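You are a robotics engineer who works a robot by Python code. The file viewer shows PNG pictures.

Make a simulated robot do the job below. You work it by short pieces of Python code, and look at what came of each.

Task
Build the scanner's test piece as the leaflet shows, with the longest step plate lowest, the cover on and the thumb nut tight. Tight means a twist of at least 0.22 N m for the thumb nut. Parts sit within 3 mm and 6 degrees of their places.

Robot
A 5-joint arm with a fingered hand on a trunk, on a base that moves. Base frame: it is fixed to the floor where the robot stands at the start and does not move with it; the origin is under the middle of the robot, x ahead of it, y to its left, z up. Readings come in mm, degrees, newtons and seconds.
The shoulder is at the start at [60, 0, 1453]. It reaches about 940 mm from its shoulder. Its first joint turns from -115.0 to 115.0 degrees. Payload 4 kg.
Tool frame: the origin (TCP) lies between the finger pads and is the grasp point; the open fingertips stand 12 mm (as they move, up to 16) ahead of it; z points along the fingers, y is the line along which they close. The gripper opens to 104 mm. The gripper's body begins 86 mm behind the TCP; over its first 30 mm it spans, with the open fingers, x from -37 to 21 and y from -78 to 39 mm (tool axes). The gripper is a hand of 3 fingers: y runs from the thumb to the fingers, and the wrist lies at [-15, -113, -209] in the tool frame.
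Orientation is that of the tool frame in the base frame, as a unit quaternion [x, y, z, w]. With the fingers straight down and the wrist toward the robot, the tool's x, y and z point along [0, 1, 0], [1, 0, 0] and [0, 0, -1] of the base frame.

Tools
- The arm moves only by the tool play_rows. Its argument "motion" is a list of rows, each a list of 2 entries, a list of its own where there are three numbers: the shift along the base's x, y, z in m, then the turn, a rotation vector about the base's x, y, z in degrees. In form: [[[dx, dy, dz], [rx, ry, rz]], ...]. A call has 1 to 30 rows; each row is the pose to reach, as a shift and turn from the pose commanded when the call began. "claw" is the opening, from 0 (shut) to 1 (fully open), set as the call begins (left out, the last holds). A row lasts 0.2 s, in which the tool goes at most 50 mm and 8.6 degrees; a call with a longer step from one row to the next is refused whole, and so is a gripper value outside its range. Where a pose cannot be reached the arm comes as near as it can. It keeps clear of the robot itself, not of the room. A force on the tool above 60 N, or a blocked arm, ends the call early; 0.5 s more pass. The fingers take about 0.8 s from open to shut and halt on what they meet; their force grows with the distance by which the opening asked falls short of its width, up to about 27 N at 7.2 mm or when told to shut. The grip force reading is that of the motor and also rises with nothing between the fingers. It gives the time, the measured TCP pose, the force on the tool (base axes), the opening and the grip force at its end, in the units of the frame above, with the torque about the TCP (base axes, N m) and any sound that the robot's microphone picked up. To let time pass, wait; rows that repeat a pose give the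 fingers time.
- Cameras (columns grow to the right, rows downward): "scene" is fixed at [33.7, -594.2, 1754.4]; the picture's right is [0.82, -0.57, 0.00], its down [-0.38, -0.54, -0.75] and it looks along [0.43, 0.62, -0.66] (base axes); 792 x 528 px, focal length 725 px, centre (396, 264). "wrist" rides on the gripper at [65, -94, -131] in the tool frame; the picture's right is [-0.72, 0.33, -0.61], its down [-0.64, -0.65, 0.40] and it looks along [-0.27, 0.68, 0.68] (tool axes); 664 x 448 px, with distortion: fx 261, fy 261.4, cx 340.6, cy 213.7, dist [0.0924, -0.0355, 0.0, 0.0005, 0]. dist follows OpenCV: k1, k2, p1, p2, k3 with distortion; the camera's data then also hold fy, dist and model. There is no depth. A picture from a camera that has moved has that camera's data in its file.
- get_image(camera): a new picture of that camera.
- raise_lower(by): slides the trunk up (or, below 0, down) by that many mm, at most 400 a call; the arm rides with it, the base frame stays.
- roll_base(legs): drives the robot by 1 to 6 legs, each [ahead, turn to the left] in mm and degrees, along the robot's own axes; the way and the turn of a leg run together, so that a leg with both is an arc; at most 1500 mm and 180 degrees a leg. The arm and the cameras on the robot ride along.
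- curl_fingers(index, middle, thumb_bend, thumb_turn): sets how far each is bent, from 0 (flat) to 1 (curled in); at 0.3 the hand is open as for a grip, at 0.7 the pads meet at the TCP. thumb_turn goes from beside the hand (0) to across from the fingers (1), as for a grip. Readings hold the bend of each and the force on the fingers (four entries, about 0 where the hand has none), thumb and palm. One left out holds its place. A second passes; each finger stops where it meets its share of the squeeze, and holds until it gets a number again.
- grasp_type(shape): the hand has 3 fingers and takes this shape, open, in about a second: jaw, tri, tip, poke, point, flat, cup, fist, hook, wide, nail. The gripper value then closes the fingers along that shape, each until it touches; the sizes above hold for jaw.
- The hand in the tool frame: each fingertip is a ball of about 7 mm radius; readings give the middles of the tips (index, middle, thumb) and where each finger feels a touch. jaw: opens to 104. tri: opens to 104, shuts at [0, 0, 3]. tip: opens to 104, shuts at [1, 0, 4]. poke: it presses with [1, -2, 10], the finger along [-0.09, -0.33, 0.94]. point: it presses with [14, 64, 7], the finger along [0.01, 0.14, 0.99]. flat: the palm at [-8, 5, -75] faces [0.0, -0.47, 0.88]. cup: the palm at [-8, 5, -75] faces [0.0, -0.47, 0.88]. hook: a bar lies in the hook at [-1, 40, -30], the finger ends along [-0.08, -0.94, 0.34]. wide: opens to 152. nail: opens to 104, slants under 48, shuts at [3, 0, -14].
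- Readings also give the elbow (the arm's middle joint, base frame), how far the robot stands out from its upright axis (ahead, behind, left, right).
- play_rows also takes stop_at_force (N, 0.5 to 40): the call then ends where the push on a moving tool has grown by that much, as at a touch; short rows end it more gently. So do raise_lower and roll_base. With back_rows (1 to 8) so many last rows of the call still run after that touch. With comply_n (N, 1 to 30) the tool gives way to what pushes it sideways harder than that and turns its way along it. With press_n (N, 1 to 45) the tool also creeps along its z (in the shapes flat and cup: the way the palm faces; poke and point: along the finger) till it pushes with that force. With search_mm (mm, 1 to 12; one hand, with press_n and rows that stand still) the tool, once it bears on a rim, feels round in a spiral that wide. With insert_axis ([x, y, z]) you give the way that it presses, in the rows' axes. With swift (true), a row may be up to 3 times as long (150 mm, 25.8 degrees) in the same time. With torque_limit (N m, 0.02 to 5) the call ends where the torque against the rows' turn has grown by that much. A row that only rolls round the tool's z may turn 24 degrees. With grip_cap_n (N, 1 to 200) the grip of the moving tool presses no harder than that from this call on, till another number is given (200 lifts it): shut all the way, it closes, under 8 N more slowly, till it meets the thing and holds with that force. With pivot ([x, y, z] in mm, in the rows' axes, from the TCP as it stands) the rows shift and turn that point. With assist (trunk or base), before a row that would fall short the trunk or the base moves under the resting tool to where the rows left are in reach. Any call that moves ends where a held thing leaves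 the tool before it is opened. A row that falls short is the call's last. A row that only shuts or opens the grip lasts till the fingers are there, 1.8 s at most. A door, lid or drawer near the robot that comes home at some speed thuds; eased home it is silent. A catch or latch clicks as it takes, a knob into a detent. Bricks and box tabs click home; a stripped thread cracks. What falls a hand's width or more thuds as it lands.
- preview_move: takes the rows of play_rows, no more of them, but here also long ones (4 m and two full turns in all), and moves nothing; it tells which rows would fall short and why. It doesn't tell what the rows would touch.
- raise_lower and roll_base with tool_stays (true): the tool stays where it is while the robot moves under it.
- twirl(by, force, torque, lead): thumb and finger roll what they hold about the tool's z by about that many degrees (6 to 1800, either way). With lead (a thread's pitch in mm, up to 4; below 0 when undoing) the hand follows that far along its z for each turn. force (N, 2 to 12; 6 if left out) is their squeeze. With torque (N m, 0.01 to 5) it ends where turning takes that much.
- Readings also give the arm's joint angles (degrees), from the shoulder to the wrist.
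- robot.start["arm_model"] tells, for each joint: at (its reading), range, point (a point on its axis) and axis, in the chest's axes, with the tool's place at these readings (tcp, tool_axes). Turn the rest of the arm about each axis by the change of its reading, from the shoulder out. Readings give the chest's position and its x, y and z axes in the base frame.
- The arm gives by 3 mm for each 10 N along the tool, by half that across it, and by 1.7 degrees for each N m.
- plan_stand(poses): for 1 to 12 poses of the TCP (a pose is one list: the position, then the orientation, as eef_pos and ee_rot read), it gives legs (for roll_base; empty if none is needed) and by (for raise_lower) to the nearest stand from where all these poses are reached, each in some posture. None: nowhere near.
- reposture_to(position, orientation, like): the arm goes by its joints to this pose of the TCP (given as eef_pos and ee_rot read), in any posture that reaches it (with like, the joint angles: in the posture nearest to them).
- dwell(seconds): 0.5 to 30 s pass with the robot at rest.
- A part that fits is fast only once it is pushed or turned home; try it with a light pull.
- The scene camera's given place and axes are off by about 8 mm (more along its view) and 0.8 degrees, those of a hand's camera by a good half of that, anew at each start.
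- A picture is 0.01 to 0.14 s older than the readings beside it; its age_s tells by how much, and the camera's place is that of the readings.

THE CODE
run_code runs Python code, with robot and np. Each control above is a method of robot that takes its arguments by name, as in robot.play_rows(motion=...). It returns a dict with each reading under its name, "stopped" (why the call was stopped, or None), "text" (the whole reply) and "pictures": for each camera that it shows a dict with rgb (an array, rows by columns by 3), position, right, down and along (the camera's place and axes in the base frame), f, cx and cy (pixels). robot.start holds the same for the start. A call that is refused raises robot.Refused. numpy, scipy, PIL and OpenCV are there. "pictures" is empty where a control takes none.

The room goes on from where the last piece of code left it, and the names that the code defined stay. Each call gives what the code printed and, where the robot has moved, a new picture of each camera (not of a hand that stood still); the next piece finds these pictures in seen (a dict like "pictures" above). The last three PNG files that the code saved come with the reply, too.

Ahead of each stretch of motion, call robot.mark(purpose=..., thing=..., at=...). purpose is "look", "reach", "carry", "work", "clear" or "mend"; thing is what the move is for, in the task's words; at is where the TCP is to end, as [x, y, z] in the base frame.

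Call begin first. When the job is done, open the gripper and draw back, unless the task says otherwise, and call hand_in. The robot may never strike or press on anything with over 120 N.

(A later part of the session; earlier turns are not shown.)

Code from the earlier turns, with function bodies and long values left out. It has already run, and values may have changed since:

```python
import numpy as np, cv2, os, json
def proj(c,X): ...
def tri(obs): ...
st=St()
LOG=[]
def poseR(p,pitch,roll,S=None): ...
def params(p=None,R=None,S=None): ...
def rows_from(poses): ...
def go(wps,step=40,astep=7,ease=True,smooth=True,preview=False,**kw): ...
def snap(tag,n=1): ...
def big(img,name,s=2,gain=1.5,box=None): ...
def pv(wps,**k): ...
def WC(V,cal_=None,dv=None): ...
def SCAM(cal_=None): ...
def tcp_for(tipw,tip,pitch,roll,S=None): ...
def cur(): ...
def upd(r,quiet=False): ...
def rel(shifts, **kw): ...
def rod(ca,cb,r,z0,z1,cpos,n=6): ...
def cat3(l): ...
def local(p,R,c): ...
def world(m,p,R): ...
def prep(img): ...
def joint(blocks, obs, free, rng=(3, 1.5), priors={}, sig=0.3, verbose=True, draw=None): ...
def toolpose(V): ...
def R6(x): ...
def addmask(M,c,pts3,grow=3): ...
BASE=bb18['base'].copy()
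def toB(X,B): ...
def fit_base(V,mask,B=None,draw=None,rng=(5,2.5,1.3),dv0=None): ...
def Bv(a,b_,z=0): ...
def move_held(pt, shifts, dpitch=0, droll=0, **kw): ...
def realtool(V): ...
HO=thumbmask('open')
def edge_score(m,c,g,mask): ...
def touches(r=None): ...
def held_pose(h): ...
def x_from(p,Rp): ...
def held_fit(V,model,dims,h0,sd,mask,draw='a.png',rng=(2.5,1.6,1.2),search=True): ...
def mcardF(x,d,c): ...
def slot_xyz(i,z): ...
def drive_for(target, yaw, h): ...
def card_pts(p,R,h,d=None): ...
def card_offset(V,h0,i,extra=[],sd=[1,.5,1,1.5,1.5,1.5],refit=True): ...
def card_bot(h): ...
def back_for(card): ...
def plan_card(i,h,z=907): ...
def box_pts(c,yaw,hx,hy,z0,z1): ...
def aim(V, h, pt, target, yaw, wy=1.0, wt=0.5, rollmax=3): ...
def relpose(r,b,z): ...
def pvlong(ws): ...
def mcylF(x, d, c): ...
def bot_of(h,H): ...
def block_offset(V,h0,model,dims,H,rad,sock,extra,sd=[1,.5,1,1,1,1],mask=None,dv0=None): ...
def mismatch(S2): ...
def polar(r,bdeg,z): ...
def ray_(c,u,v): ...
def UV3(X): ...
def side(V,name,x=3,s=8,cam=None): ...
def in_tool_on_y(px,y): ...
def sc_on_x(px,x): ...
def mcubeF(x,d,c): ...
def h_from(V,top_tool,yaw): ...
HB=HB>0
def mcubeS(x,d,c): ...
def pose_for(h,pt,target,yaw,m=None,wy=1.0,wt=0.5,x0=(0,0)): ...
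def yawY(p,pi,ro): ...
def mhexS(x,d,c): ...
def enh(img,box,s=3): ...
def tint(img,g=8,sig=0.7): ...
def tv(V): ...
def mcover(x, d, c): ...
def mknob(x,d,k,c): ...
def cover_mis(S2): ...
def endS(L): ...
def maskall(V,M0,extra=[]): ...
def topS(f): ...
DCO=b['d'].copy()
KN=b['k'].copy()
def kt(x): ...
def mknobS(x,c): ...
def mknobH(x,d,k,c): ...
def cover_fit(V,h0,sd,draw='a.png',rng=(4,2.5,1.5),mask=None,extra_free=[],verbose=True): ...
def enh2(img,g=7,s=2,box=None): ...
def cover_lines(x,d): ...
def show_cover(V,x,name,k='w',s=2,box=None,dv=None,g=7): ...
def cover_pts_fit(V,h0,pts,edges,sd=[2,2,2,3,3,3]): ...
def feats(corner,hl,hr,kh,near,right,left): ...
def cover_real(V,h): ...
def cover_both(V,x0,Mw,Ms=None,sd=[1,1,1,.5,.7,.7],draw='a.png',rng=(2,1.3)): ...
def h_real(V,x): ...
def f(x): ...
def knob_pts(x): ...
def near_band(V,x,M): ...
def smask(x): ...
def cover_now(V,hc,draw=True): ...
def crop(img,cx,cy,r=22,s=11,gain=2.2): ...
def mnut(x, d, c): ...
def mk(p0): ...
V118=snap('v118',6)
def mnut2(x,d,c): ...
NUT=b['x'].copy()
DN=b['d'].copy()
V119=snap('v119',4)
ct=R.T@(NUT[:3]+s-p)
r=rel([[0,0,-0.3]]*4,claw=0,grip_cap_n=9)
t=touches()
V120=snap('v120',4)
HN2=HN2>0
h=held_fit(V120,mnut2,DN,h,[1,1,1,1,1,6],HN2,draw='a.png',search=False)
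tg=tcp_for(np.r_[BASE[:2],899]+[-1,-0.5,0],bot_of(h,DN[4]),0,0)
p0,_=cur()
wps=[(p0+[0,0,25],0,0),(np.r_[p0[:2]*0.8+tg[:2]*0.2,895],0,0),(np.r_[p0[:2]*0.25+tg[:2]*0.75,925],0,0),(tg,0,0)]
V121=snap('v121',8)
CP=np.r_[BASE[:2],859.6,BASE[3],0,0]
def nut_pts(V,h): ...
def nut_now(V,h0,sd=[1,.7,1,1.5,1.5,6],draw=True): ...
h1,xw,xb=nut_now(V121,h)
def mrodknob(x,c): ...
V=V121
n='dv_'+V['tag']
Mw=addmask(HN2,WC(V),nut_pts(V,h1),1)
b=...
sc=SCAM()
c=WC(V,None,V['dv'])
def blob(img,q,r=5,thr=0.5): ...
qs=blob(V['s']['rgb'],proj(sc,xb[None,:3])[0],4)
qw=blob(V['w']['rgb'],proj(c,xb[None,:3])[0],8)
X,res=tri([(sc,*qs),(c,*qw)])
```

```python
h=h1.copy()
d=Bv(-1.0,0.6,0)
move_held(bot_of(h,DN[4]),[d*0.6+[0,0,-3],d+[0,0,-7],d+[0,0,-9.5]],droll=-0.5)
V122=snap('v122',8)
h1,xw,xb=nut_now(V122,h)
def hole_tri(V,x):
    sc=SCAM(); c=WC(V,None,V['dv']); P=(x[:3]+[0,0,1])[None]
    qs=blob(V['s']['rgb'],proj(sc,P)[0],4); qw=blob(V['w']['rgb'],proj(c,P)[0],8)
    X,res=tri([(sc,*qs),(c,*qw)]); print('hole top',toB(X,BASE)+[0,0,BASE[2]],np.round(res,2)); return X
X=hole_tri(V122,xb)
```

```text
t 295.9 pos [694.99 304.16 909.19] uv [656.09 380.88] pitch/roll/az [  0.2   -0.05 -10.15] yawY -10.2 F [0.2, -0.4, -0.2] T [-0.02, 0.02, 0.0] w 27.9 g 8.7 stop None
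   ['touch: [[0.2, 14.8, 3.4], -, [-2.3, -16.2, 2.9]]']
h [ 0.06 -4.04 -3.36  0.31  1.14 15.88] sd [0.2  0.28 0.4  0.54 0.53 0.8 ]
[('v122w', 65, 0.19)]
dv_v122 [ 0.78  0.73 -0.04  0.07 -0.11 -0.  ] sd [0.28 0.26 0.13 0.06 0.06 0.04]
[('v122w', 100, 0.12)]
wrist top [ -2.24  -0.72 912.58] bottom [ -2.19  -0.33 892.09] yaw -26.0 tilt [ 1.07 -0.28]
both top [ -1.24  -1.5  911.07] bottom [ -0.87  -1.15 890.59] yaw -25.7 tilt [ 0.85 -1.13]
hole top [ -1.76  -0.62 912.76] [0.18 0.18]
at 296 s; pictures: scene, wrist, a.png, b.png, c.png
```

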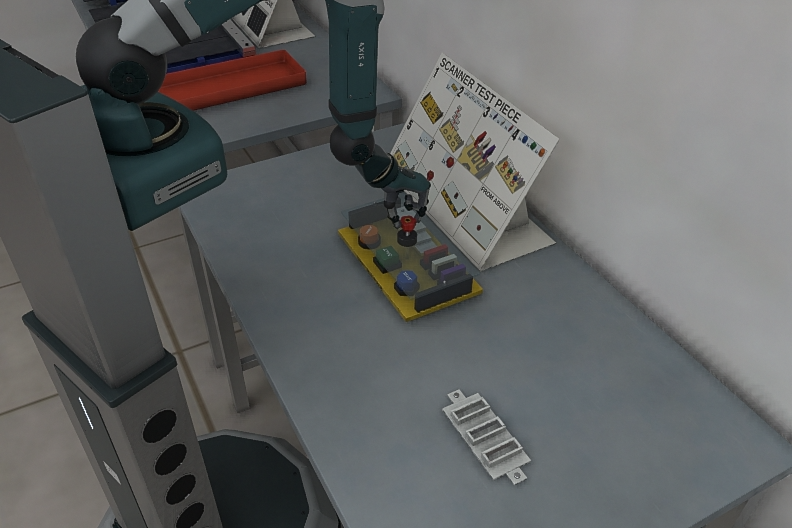

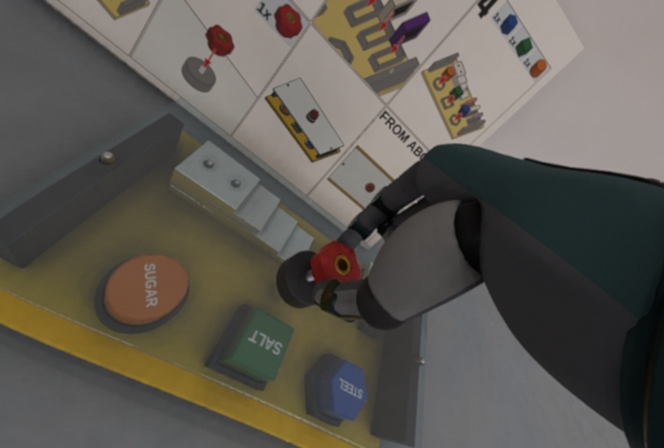

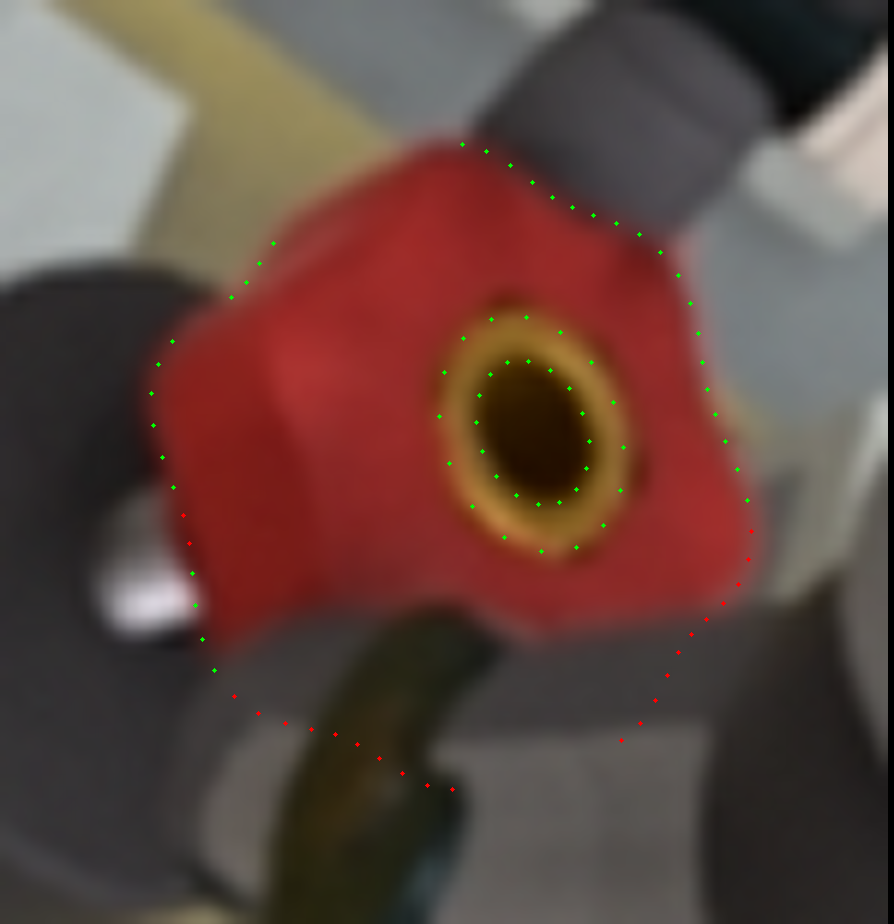

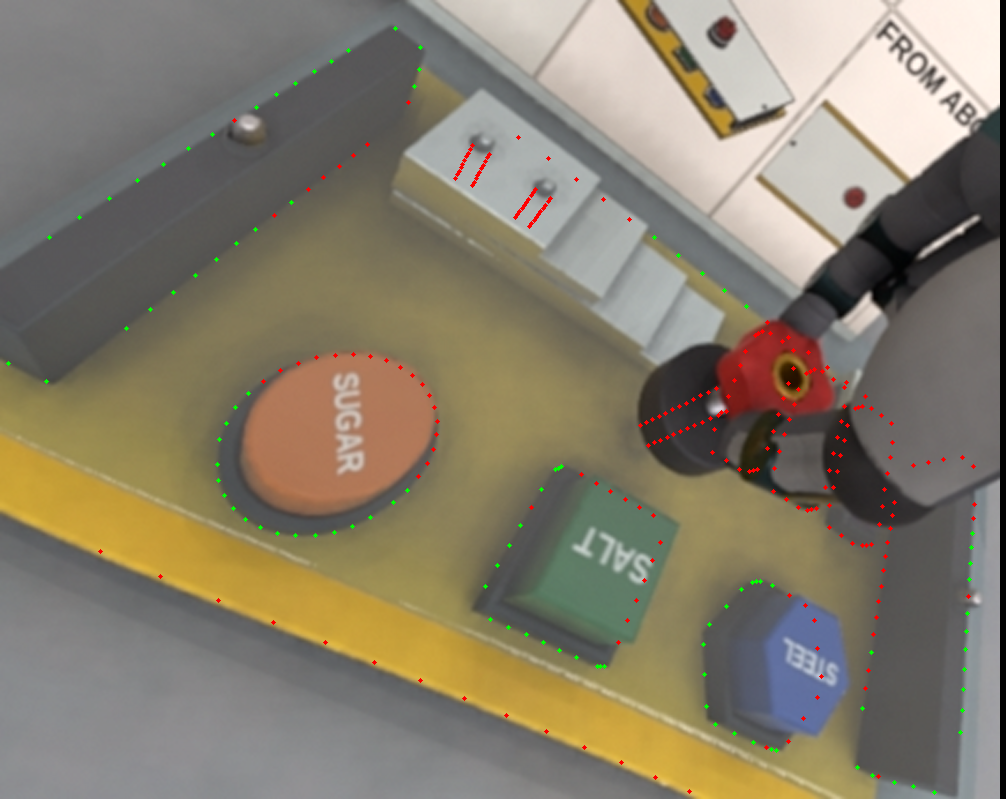

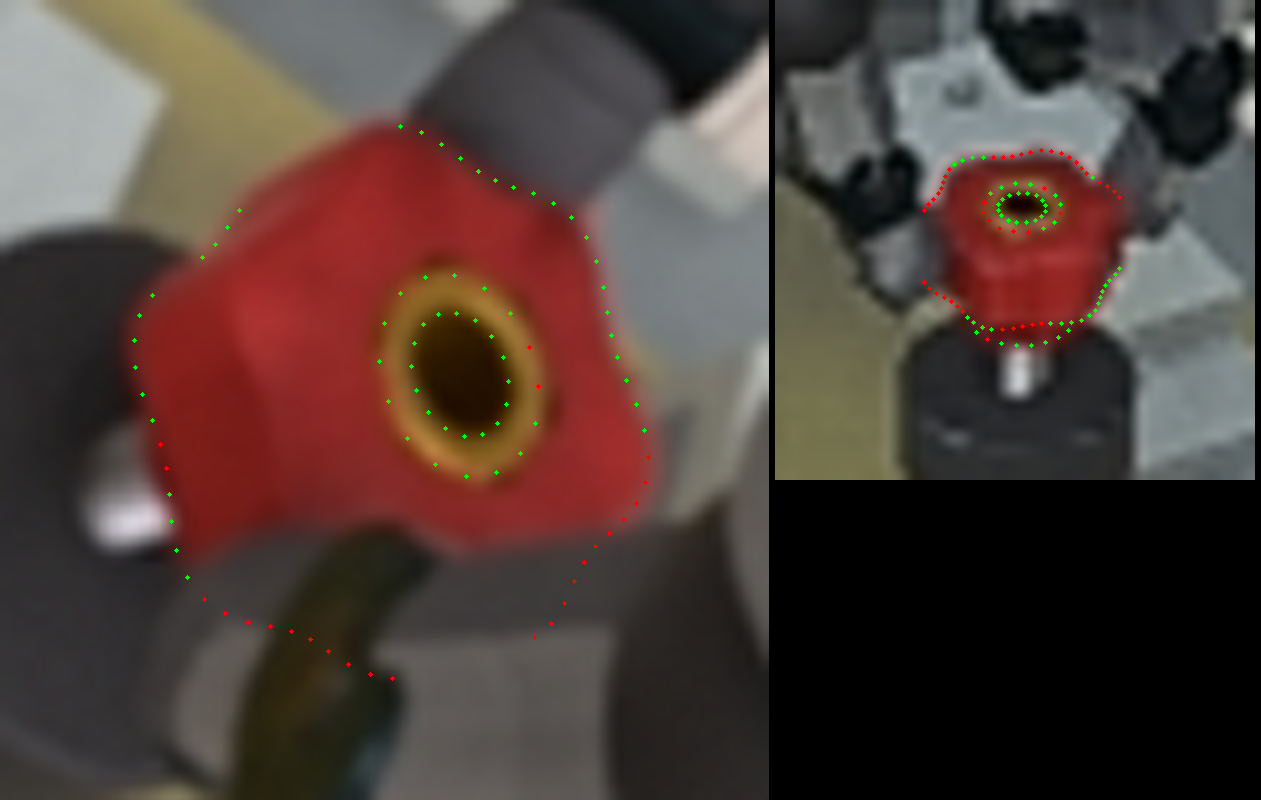

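```python
d=Bv(0.9,0.6,0)
r=move_held(bot_of(h,DN[4]),[d+[0,0,-z] for z in(1,2.5,4,5.5,7,9,11,13,15,17)],stop_at_force=2.5)
V123=snap('v123',8)
h1,xw,xb=nut_now(V123,h)
X=hole_tri(V123,xb)
```

```text
t 297.8 pos [694.87 305.   900.71] uv [655.87 381.7 ] pitch/roll/az [  0.13   0.01 -10.06] yawY -10.2 F [-0.1, 1.1, -0.6] T [-0.03, 0.06, -0.02] w 27.8 g 9.2 stop stopped in row 7: the force on the tool changed by as much as was asked; the commanded pose now lies on the row's line, as far along as the tool got
   ['touch: [[1.2, 14.6, 3.8], -, [-0.8, -15.6, 2.7]]', "stopped in row 7: the force on the tool changed by as much as was asked; the commanded pose now lies on the row's line, as far along as the tool got"]
h [ 1.02 -3.91 -3.22  1.31  1.44 14.94] sd [0.19 0.29 0.41 0.51 0.53 0.8 ]
[('v123w', 67, 0.15)]
dv_v123 [ 0.95  0.37  0.38  0.08 -0.09  0.03] sd [0.26 0.26 0.13 0.06 0.06 0.04]
[('v123w', 94, 0.13)]
wrist top [ -1.12   0.87 903.53] bottom [ -1.43   1.45 883.05] yaw -25.0 tilt [1.71 0.66]
both top [  0.05   0.02 901.85] bottom [ -0.07   0.45 881.36] yaw -25.6 tilt [1.24 0.18]
hole top [ -0.49   0.81 903.4 ] [0.16 0.16]
at 298 s; pictures: scene, wrist, a.png, b.png, c.png
```

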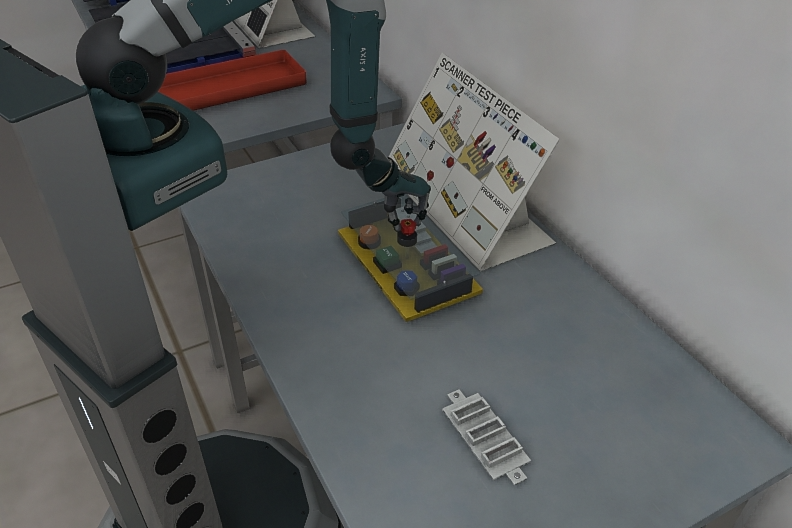

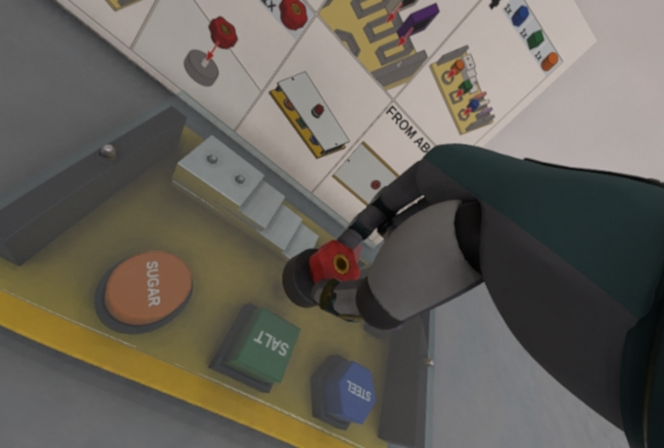

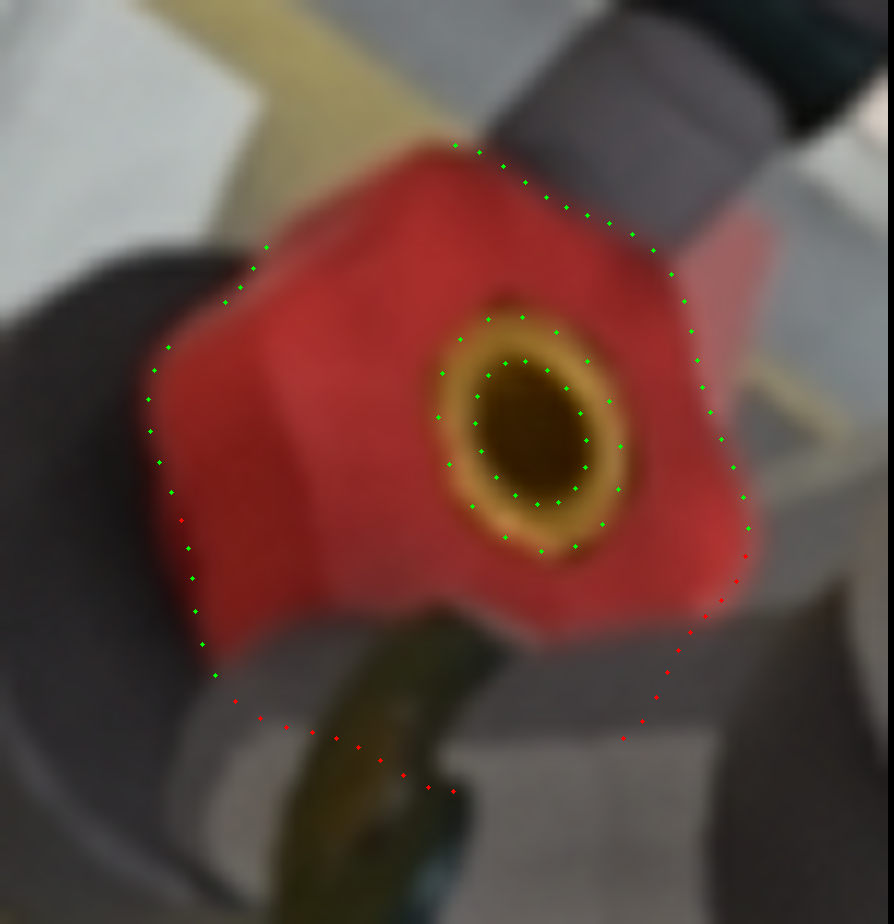

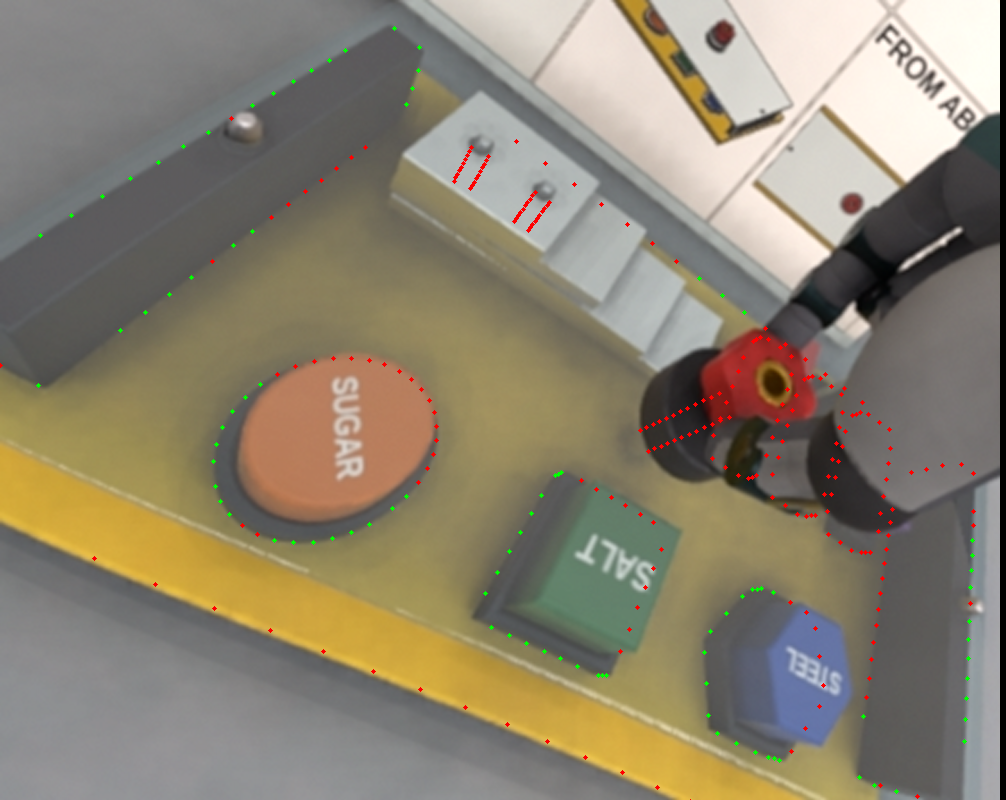

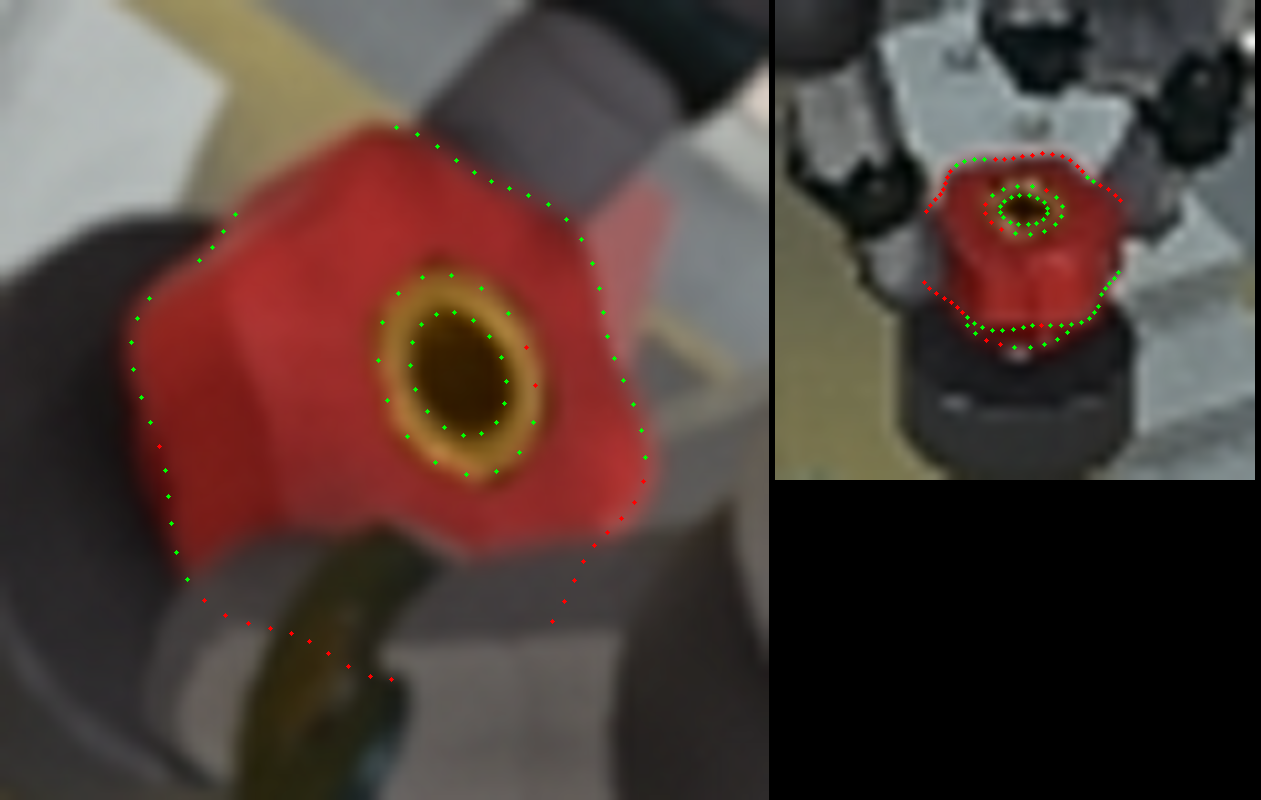

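```python
robot.mark(purpose='work',thing='thumb nut',at=[695,305,893])
r=upd(robot.twirl(by=360,force=6,torque=0.15,lead=2.0))
print(r['text'])
V124=snap('v124',8)
big(V124['w']['rgb'],'a.png',s=9,gain=1.9,box=(280,215,390,325))
big(V124['s']['rgb'],'b.png',s=18,gain=1.9,box=(385,200,435,255))
```

```text
t 318.3 pos [694.81 304.29 899.65] uv [655.89 380.99] pitch/roll/az [  0.15  -0.02 -10.15] yawY -10.2 F [0.3, -0.3, 0.3] T [-0.02, 0.04, 0.04] w 31.3 g 0.2 stop None
   ['fingers rolled: 360.0', 'strokes: 10']
time: 318.3
eef_pos: [695.7, 304.6, 900.2]
ee_rot: [0.767, 0.642, 0.0, 0.001]
force: [0.3, -0.3, 0.3]
wrist_torque: [-0.02, 0.04, 0.04]
width: 31.3
gripper_force: 0.2
shape: tip
bend: [0.58, 0.96, 0.6, 1.0]
finger forces: [0.0, 0.1, 0.0, 0.0, 0.1, 0.0]
fingertips: [[8.2, 23.4, 4.4], [-9.3, -3.2, -52.1], [-8.8, -24.1, 3.3]]
joint angles: [23.9, 59.6, 0.0, 123.7, 0.0, -40.5, -0.2]
elbow: [564.1, 311.0, 1465.3]
trunk travel left (down, up): [-838.0, 152.0]
robot x, y, heading: [199.6, 359.4, 13.6]
stands out: [522.0, 286.0, 326.0, 326.0]
chest position: [200.1, 353.4, 1324.3]
chest axes: [[0.972, 0.2351, 0.0], [-0.2351, 0.972, 0.0], [0.0, 0.0, 1.0]]
fingers rolled: 360.0
strokes: 10
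at 318 s; pictures: scene, wrist, a.png, b.png
```

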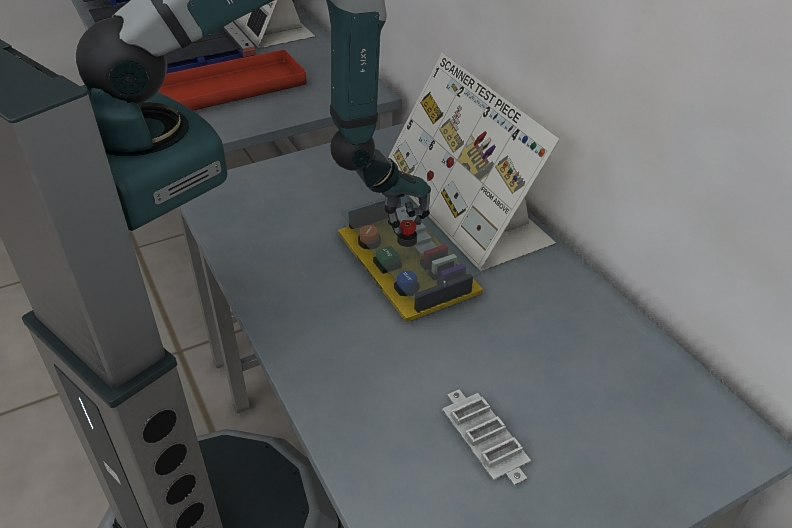

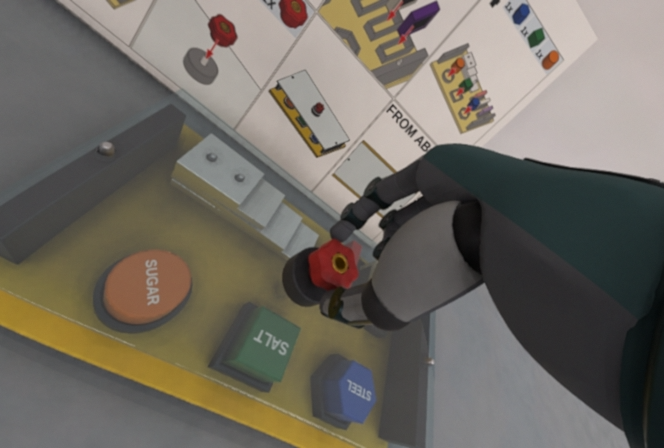

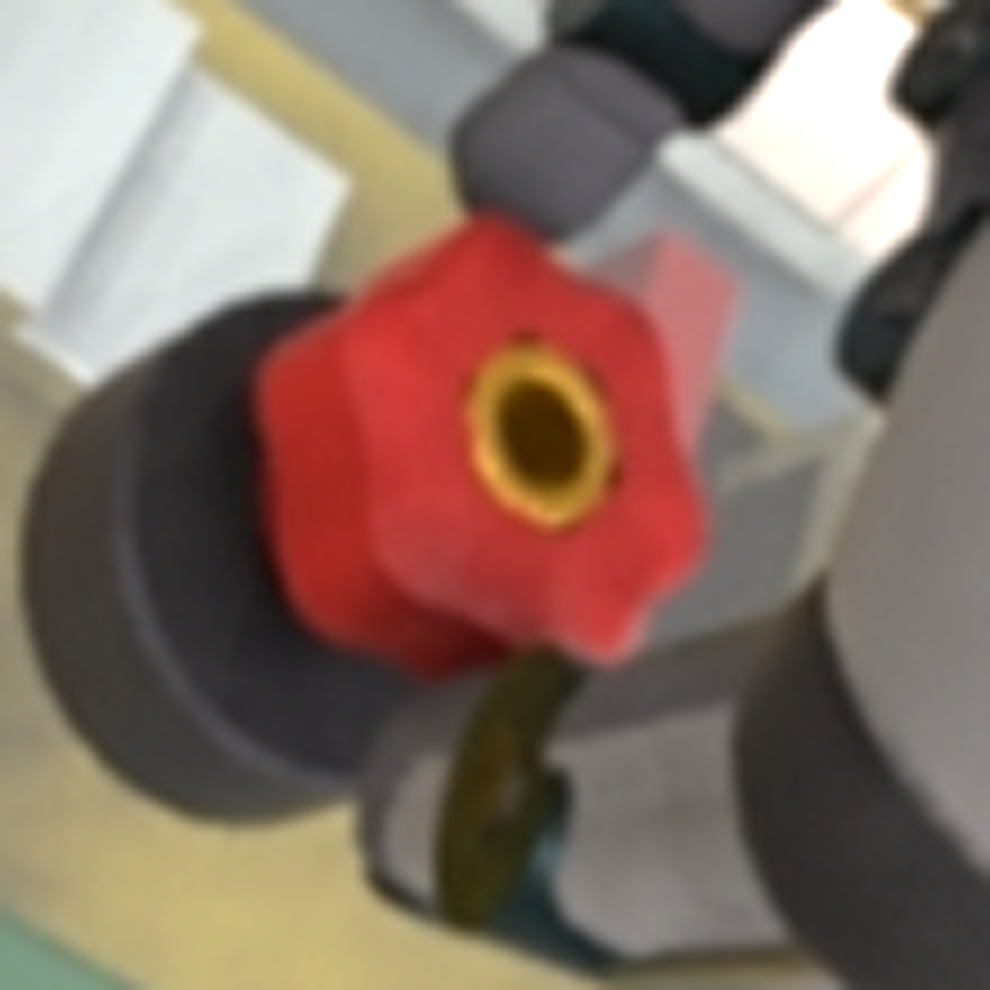

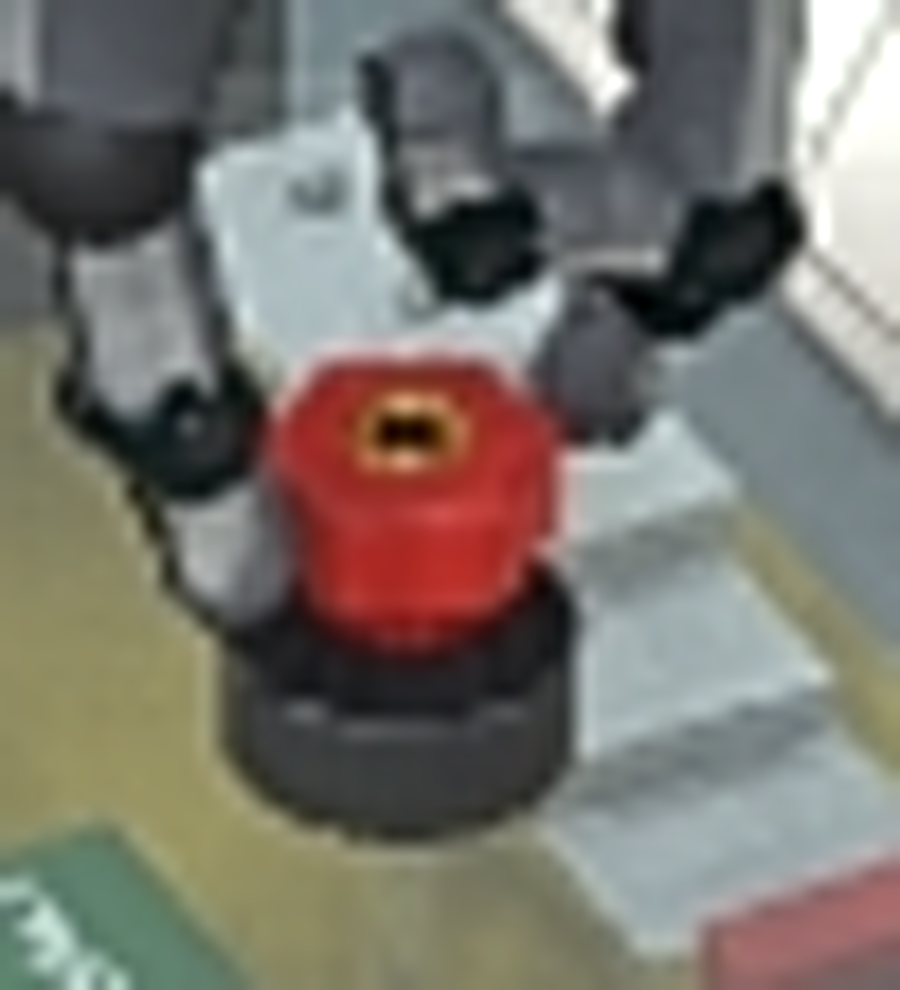

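```python
HW=(HO|HN2).astype(np.uint8); cv2.fillConvexPoly(HW,np.int32([[328,230],[345,200],[380,175],[420,160],[400,215],[345,243]]),1); HW=HW>0
def nut_on_rod(V,z0,mask=None,draw='a.png'):
    mask=HW if mask is None else mask
    x0=np.r_[BASE[:2],z0,0,0,0]; pts=np.array([x0[:3]+[17*np.cos(a),17*np.sin(a),z] for a in np.arange(0,6.28,.4) for z in(2,-22)])
    fit_base(V,near_band(V,CP,maskall(V,mask,[knob_pts(CP),pts])))
    c=WC(V,None,V['dv']); g=prep(V['w']['rgb']); best=(-1,)
    for dz in np.arange(-4,4.1,0.5):
        for yw in range(0,60,4):
            x=x0+[0,0,dz,yw,0,0]; s=edge_score(mnut(x,DN,c),c,g,mask)
            if s>best[0]: best=(s,x)
    x0=best[1]; n='dv_'+V['tag']
    b=joint({'x':x0,'d':DN,n:V['dv']},[(mnut2,('x','d'),V,'w',mask),(mnut2,('x','d'),V,'s',smask(x0))],['x'],rng=(2,1.3),priors={'x':(x0,[.3,.3,2,5,1,1])},draw=(draw,[0,1]) if draw else None,verbose=False)
    x=b['x']; print(V['tag'],'nut top',toB(x[:3],BASE)+[0,0,BASE[2]],'yaw',round(x[3]%60,1),'tilt',x[4:],'TCP real z',round(realtool(V)[0][2],2)); return x
n123=nut_on_rod(V123,902,HN2,None); n124=nut_on_rod(V124,901)
```

```text
dv_v123 [ 0.95  0.37  0.38  0.08 -0.09  0.03] sd [0.26 0.26 0.13 0.06 0.06 0.04]
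[('v123w', 94, 0.13)]
v123 nut top [  0.04   0.08 901.9 ] yaw 34.4 tilt [0.79 0.21] TCP real z 900.32
dv_v124 [ 1.06  0.38  0.89  0.08 -0.1  -0.01] sd [0.27 0.26 0.13 0.06 0.06 0.04]
[('v124w', 86, 0.15)]
v124 nut top [  0.16  -0.12 899.89] yaw 30.6 tilt [ 0.8  -1.02] TCP real z 899.08
at 318 s; pictures: a.png
```

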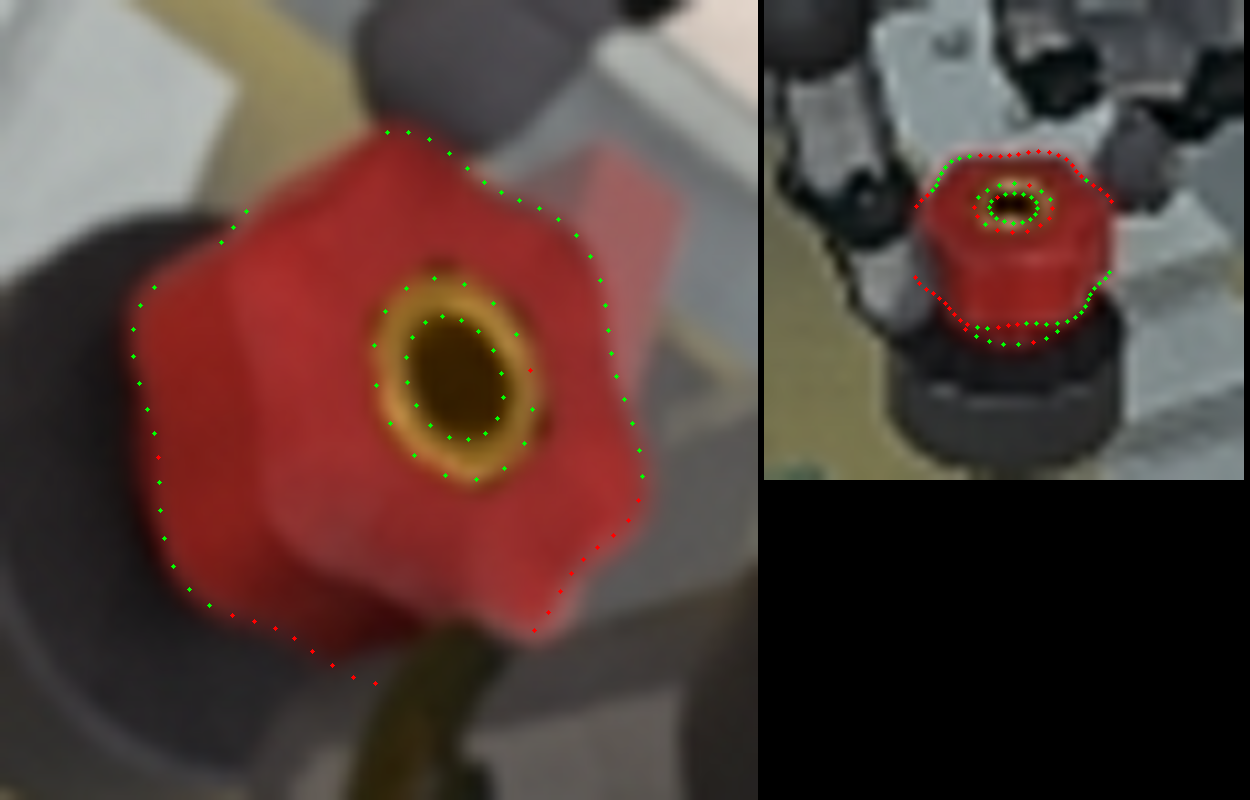

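```python
r=upd(robot.twirl(by=1080,force=6,torque=0.12,lead=2.3))
print(r['text'])
V125=snap('v125',8)
n125=nut_on_rod(V125,896)
big(V125['s']['rgb'],'b.png',s=18,gain=1.9,box=(385,200,435,255))
```

```text
t 363.8 pos [695.64 305.3  894.32] uv [656.6  382.09] pitch/roll/az [ 0.13  0.13 -9.98] yawY -10.2 F [-0.8, 0.3, 0.2] T [0.0, 0.01, -0.07] w 28.0 g 3.9 stop the wrist has no room to roll
   ['mean force: [-1.24, 0.59, 0.08]', 'touch: [[2.0, 16.2, 4.3], -, [-1.0, -17.4, 3.3]]', 'fingers rolled: 756.0', 'strokes: 19', 'stopped: the wrist has no room to roll']
time: 363.8
eef_pos: [696.2, 305.8, 894.2]
ee_rot: [0.767, 0.642, 0.0, 0.001]
force: [-0.8, 0.3, 0.2]
mean force: [-1.24, 0.59, 0.08]
wrist_torque: [0.0, 0.01, -0.07]
width: 28.0
gripper_force: 3.9
shape: tip
bend: [0.59, 0.98, 0.59, 1.0]
finger forces: [3.1, 0.0, 0.0, 0.1, 4.7, 0.0]
fingertips: [[0.3, 20.1, 4.0], [-7.4, -4.4, -55.1], [-0.3, -21.1, 2.8]]
touch: [[2.0, 16.2, 4.3], -, [-1.0, -17.4, 3.3]]
joint angles: [23.8, 60.5, 0.0, 123.1, 0.0, -40.8, -0.1]
elbow: [567.1, 312.2, 1459.5]
trunk travel left (down, up): [-838.0, 152.0]
robot x, y, heading: [199.6, 359.4, 13.6]
stands out: [518.0, 286.0, 326.0, 326.0]
chest position: [200.0, 353.5, 1324.3]
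chest axes: [[0.972, 0.235, 0.0001], [-0.235, 0.972, -0.0001], [-0.0001, 0.0001, 1.0]]
fingers rolled: 756.0
strokes: 19
stopped: the wrist has no room to roll
dv_v125 [ 0.9   1.08  0.76  0.08 -0.07  0.01] sd [0.25 0.25 0.12 0.06 0.06 0.04]
[('v125w', 91, 0.14)]
v125 nut top [  0.02   0.09 896.73] yaw 30.5 tilt [ 0.79 -0.51] TCP real z 893.93
at 364 s; pictures: scene, wrist, a.png, b.png
```

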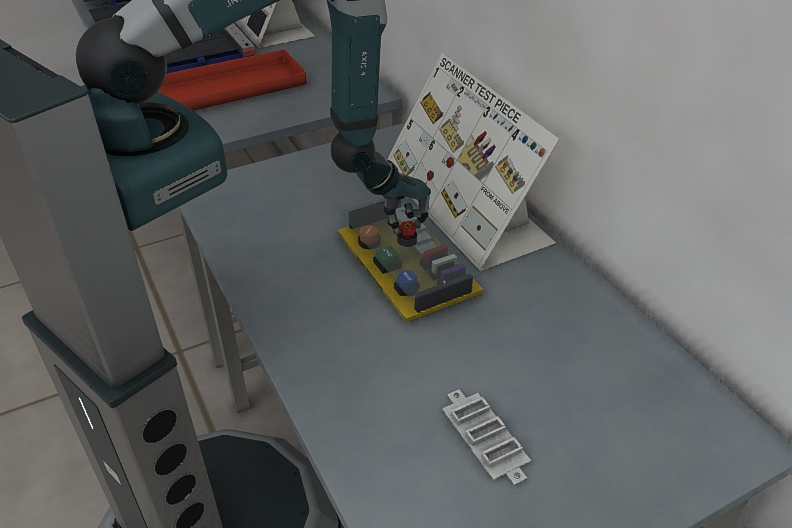

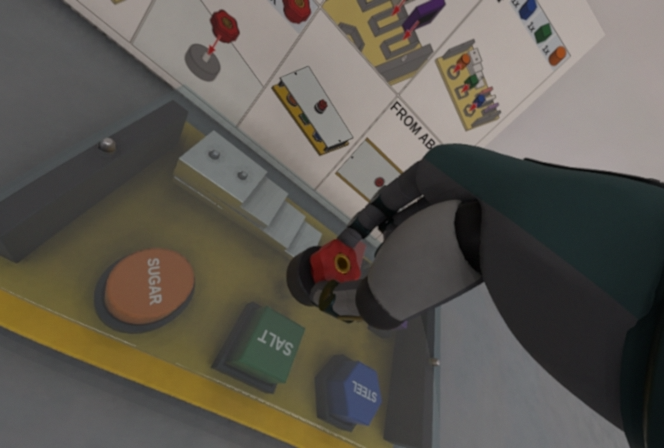

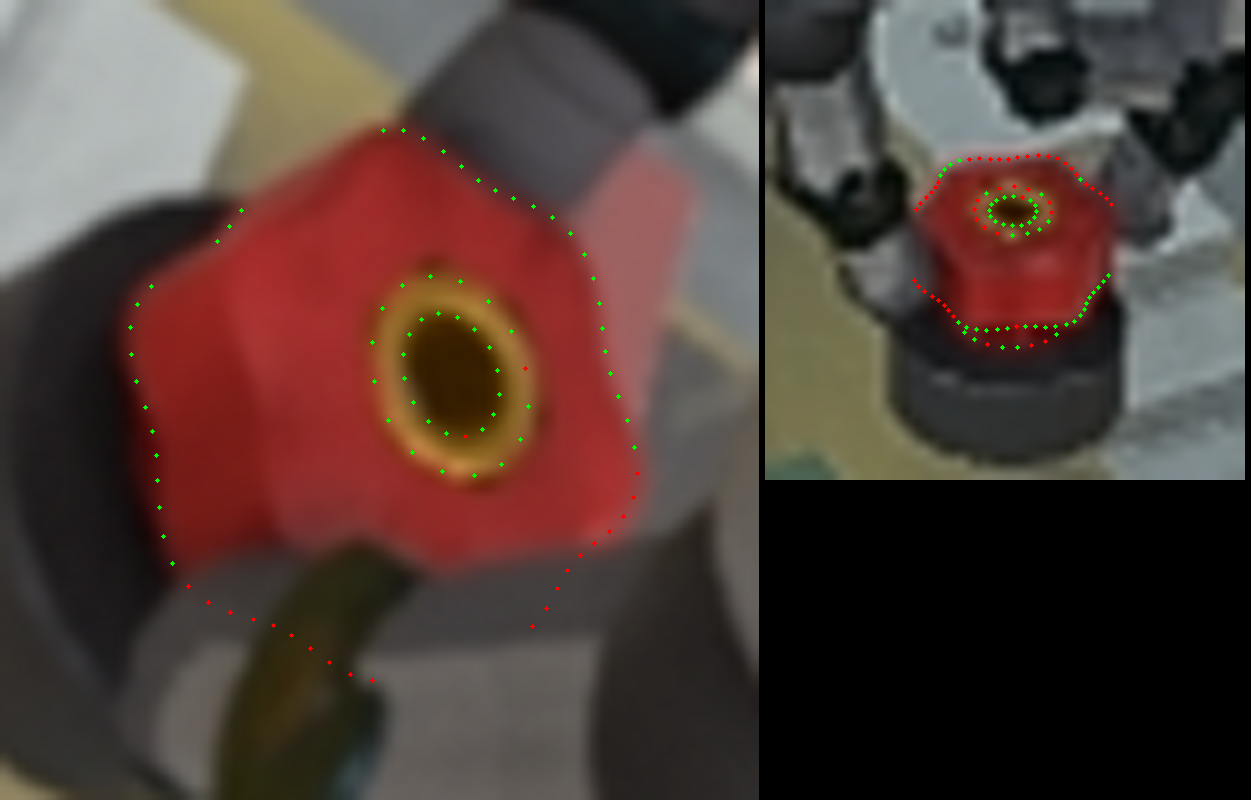

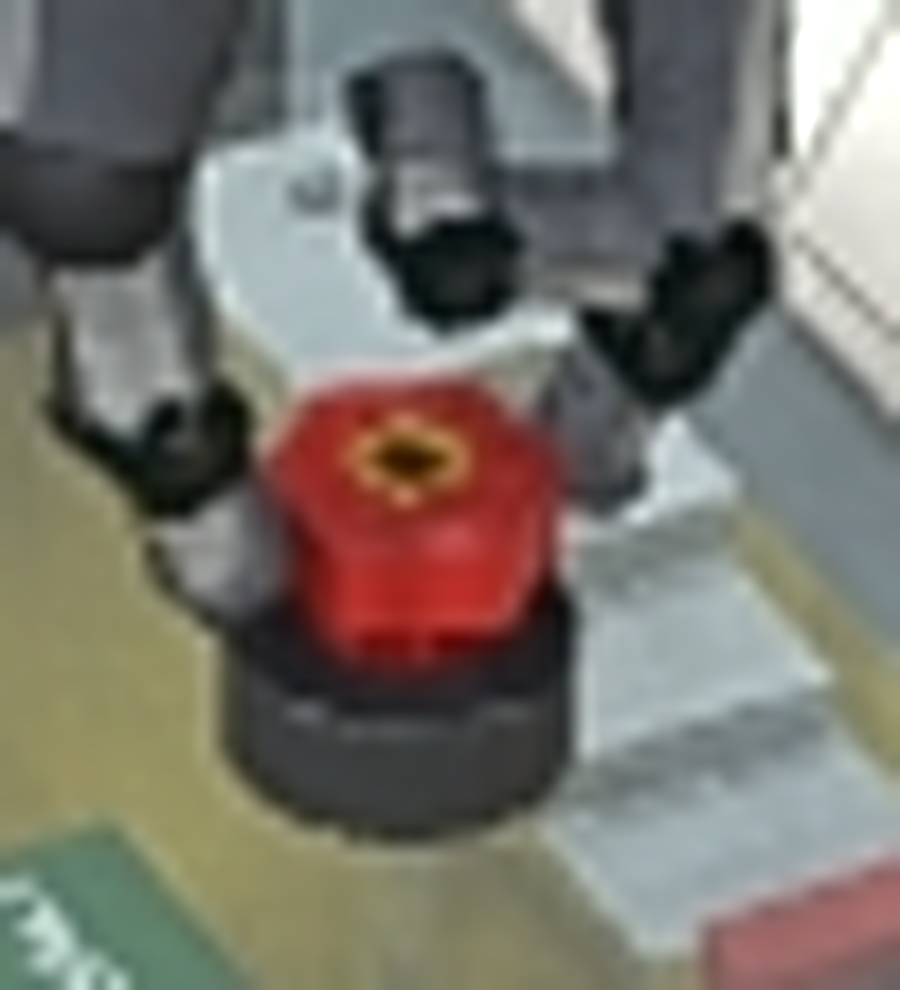

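```python
r=rel([[0,0,0]]*5,claw=0,grip_cap_n=25)
print(r['fingertips'],r['finger forces'])
def torque_mean(n=25):
    T=[];F=[]
    for i in range(n):
        g=robot.get_image(camera='wrist')
        if 'wrist_torque' not in g: print(g.keys()); return
        T.append(g['wrist_torque']);F.append(g['force'])
    T=np.array(T); print('torque',T.mean(0).round(3),'sd',T.std(0).round(3),'force',np.mean(F,0).round(2),'t',g.get('time')); return T.mean(0)
T0=torque_mean()
PM=np.array([0,-0.6,3.5])
def roll_rows(to,step=2.0,X=None):
    p0,R0=cur(); pi,ro,_=params(); X=p0+R0@PM if X is None else X; n=max(1,int(np.ceil(abs(to-ro)/step))); ps=[]
    for a in np.linspace(ro,to,n+1)[1:]:
        p=tcp_for(X,PM,pi,a); ps.append((p,poseR(p,pi,a)[0]))
    return rows_from(ps)
rows=roll_rows(22); print(np.round(rows[-1],4)); print(robot.preview_move(motion=rows)['text'][:200])
```

```text
t 364.9 pos [695.21 302.38 894.54] uv [656.51 379.13] pitch/roll/az [  0.15  -0.01 -10.51] yawY -10.5 F [-3.1, -3.1, -0.2] T [-0.02, 0.0, -0.3] w 27.1 g 25.3 stop None
   ['mean force: [-1.97, -1.38, 0.17]', 'touch: [[6.8, 14.7, 3.2], -, [0.8, -16.0, 2.5]]']
[[5.9, 19.4, 4.4], [-7.7, -2.2, -57.6], [2.4, -21.2, 3.3]] [21.8, 0.0, 0.0, 0.1, 23.0, 0.1]
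dict_keys(['stopped', 'text', 'taken', 'pictures'])
[[ -0.    -0.    -0.  ]
 [ 13.05  -2.62 -19.23]]
every row is in reach
fingertips at the last pose, as now bent (base frame): [[716.0, 301.0, 891.0], [685.0, 286.0, 949.0], [679.0, 317.0, 893.0]]
at 365 s; pictures: scene, wrist
```

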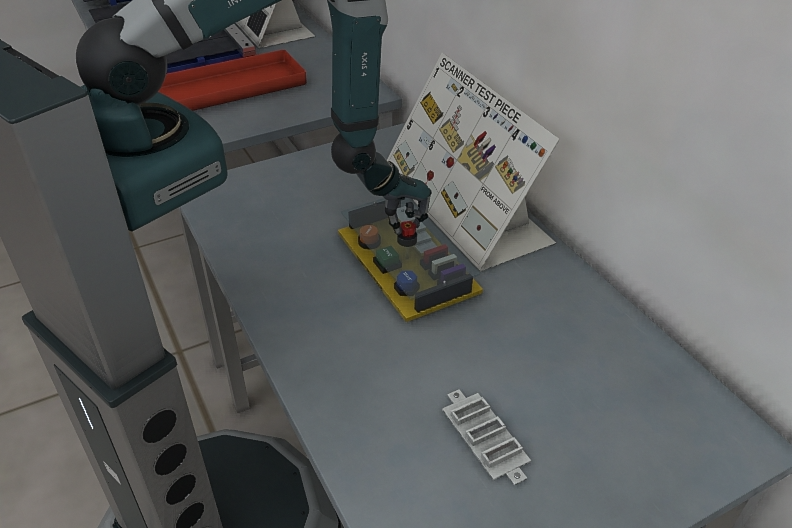

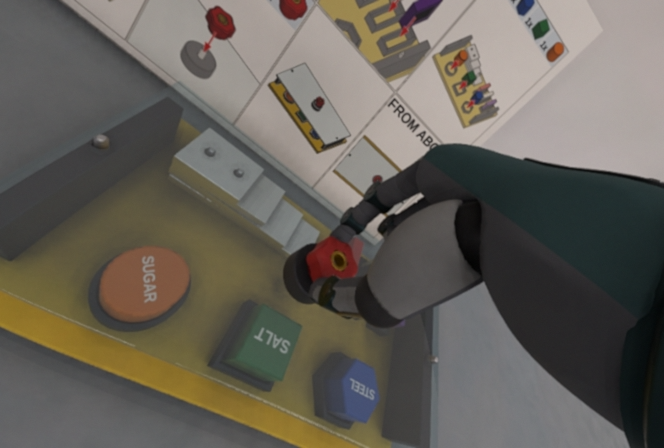

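```python
print(r['text'])
V126=snap('v126',8)
n126=nut_on_rod(V126,896.5)
for L_i in LOG:
    if 'wrist_torque' in L_i and np.linalg.norm(L_i['wrist_torque'])>0.12: print(L_i.get('time'),L_i['force'],L_i['wrist_torque'],L_i.get('touch'),np.round(L_i['R'][:,1],2))
big(V126['w']['rgb'],'b.png',s=9,gain=1.9,box=(280,195,410,335))
```

```text
time: 364.9
eef_pos: [695.4, 303.4, 894.4]
ee_rot: [0.769, 0.639, 0.001, 0.001]
force: [-3.1, -3.1, -0.2]
mean force: [-1.97, -1.38, 0.17]
wrist_torque: [-0.02, 0.0, -0.3]
width: 27.1
gripper_force: 25.3
shape: tip
bend: [0.61, 1.0, 0.6, 1.0]
finger forces: [21.8, 0.0, 0.0, 0.1, 23.0, 0.1]
fingertips: [[5.9, 19.4, 4.4], [-7.7, -2.2, -57.6], [2.4, -21.2, 3.3]]
touch: [[6.8, 14.7, 3.2], -, [0.8, -16.0, 2.5]]
joint angles: [24.1, 60.5, 0.0, 123.1, 0.0, -40.8, -0.1]
elbow: [566.7, 313.6, 1459.4]
joints allow a turn about the tool's z of: [0.0, 0.0]
trunk travel left (down, up): [-838.0, 152.0]
robot x, y, heading: [199.5, 359.4, 13.6]
stands out: [518.0, 286.0, 326.0, 326.0]
chest position: [198.1, 354.4, 1325.5]
chest axes: [[0.9721, 0.2345, 0.0004], [-0.2345, 0.9721, 0.0008], [-0.0002, -0.0009, 1.0]]
dv_v126 [ 0.36  1.24  0.64  0.07 -0.08  0.02] sd [0.25 0.24 0.12 0.06 0.06 0.04]
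[('v126w', 89, 0.11)]
v126 nut top [  0.09   0.05 896.56] yaw 36.4 tilt [ 0.26 -0.36] TCP real z 893.81
13.6 [0.3, 0.0, 2.7] [-0.01, 0.12, 0.02] [None, None, [4.2, -42.4, 11.8]] [0.98 0.02 0.21]
31.5 [-0.5, -0.8, 5.9] [0.0, -0.23, -0.01] [[10.0, 39.6, 11.5], [-6.4, 35.1, 12.0], None] [ 0.99 -0.07 -0.13]
364.9 [-3.1, -3.1, -0.2] [-0.02, 0.0, -0.3] [[6.8, 14.7, 3.2], None, [0.8, -16.0, 2.5]] [ 0.98 -0.18  0.  ]
at 365 s; pictures: a.png, b.png
```

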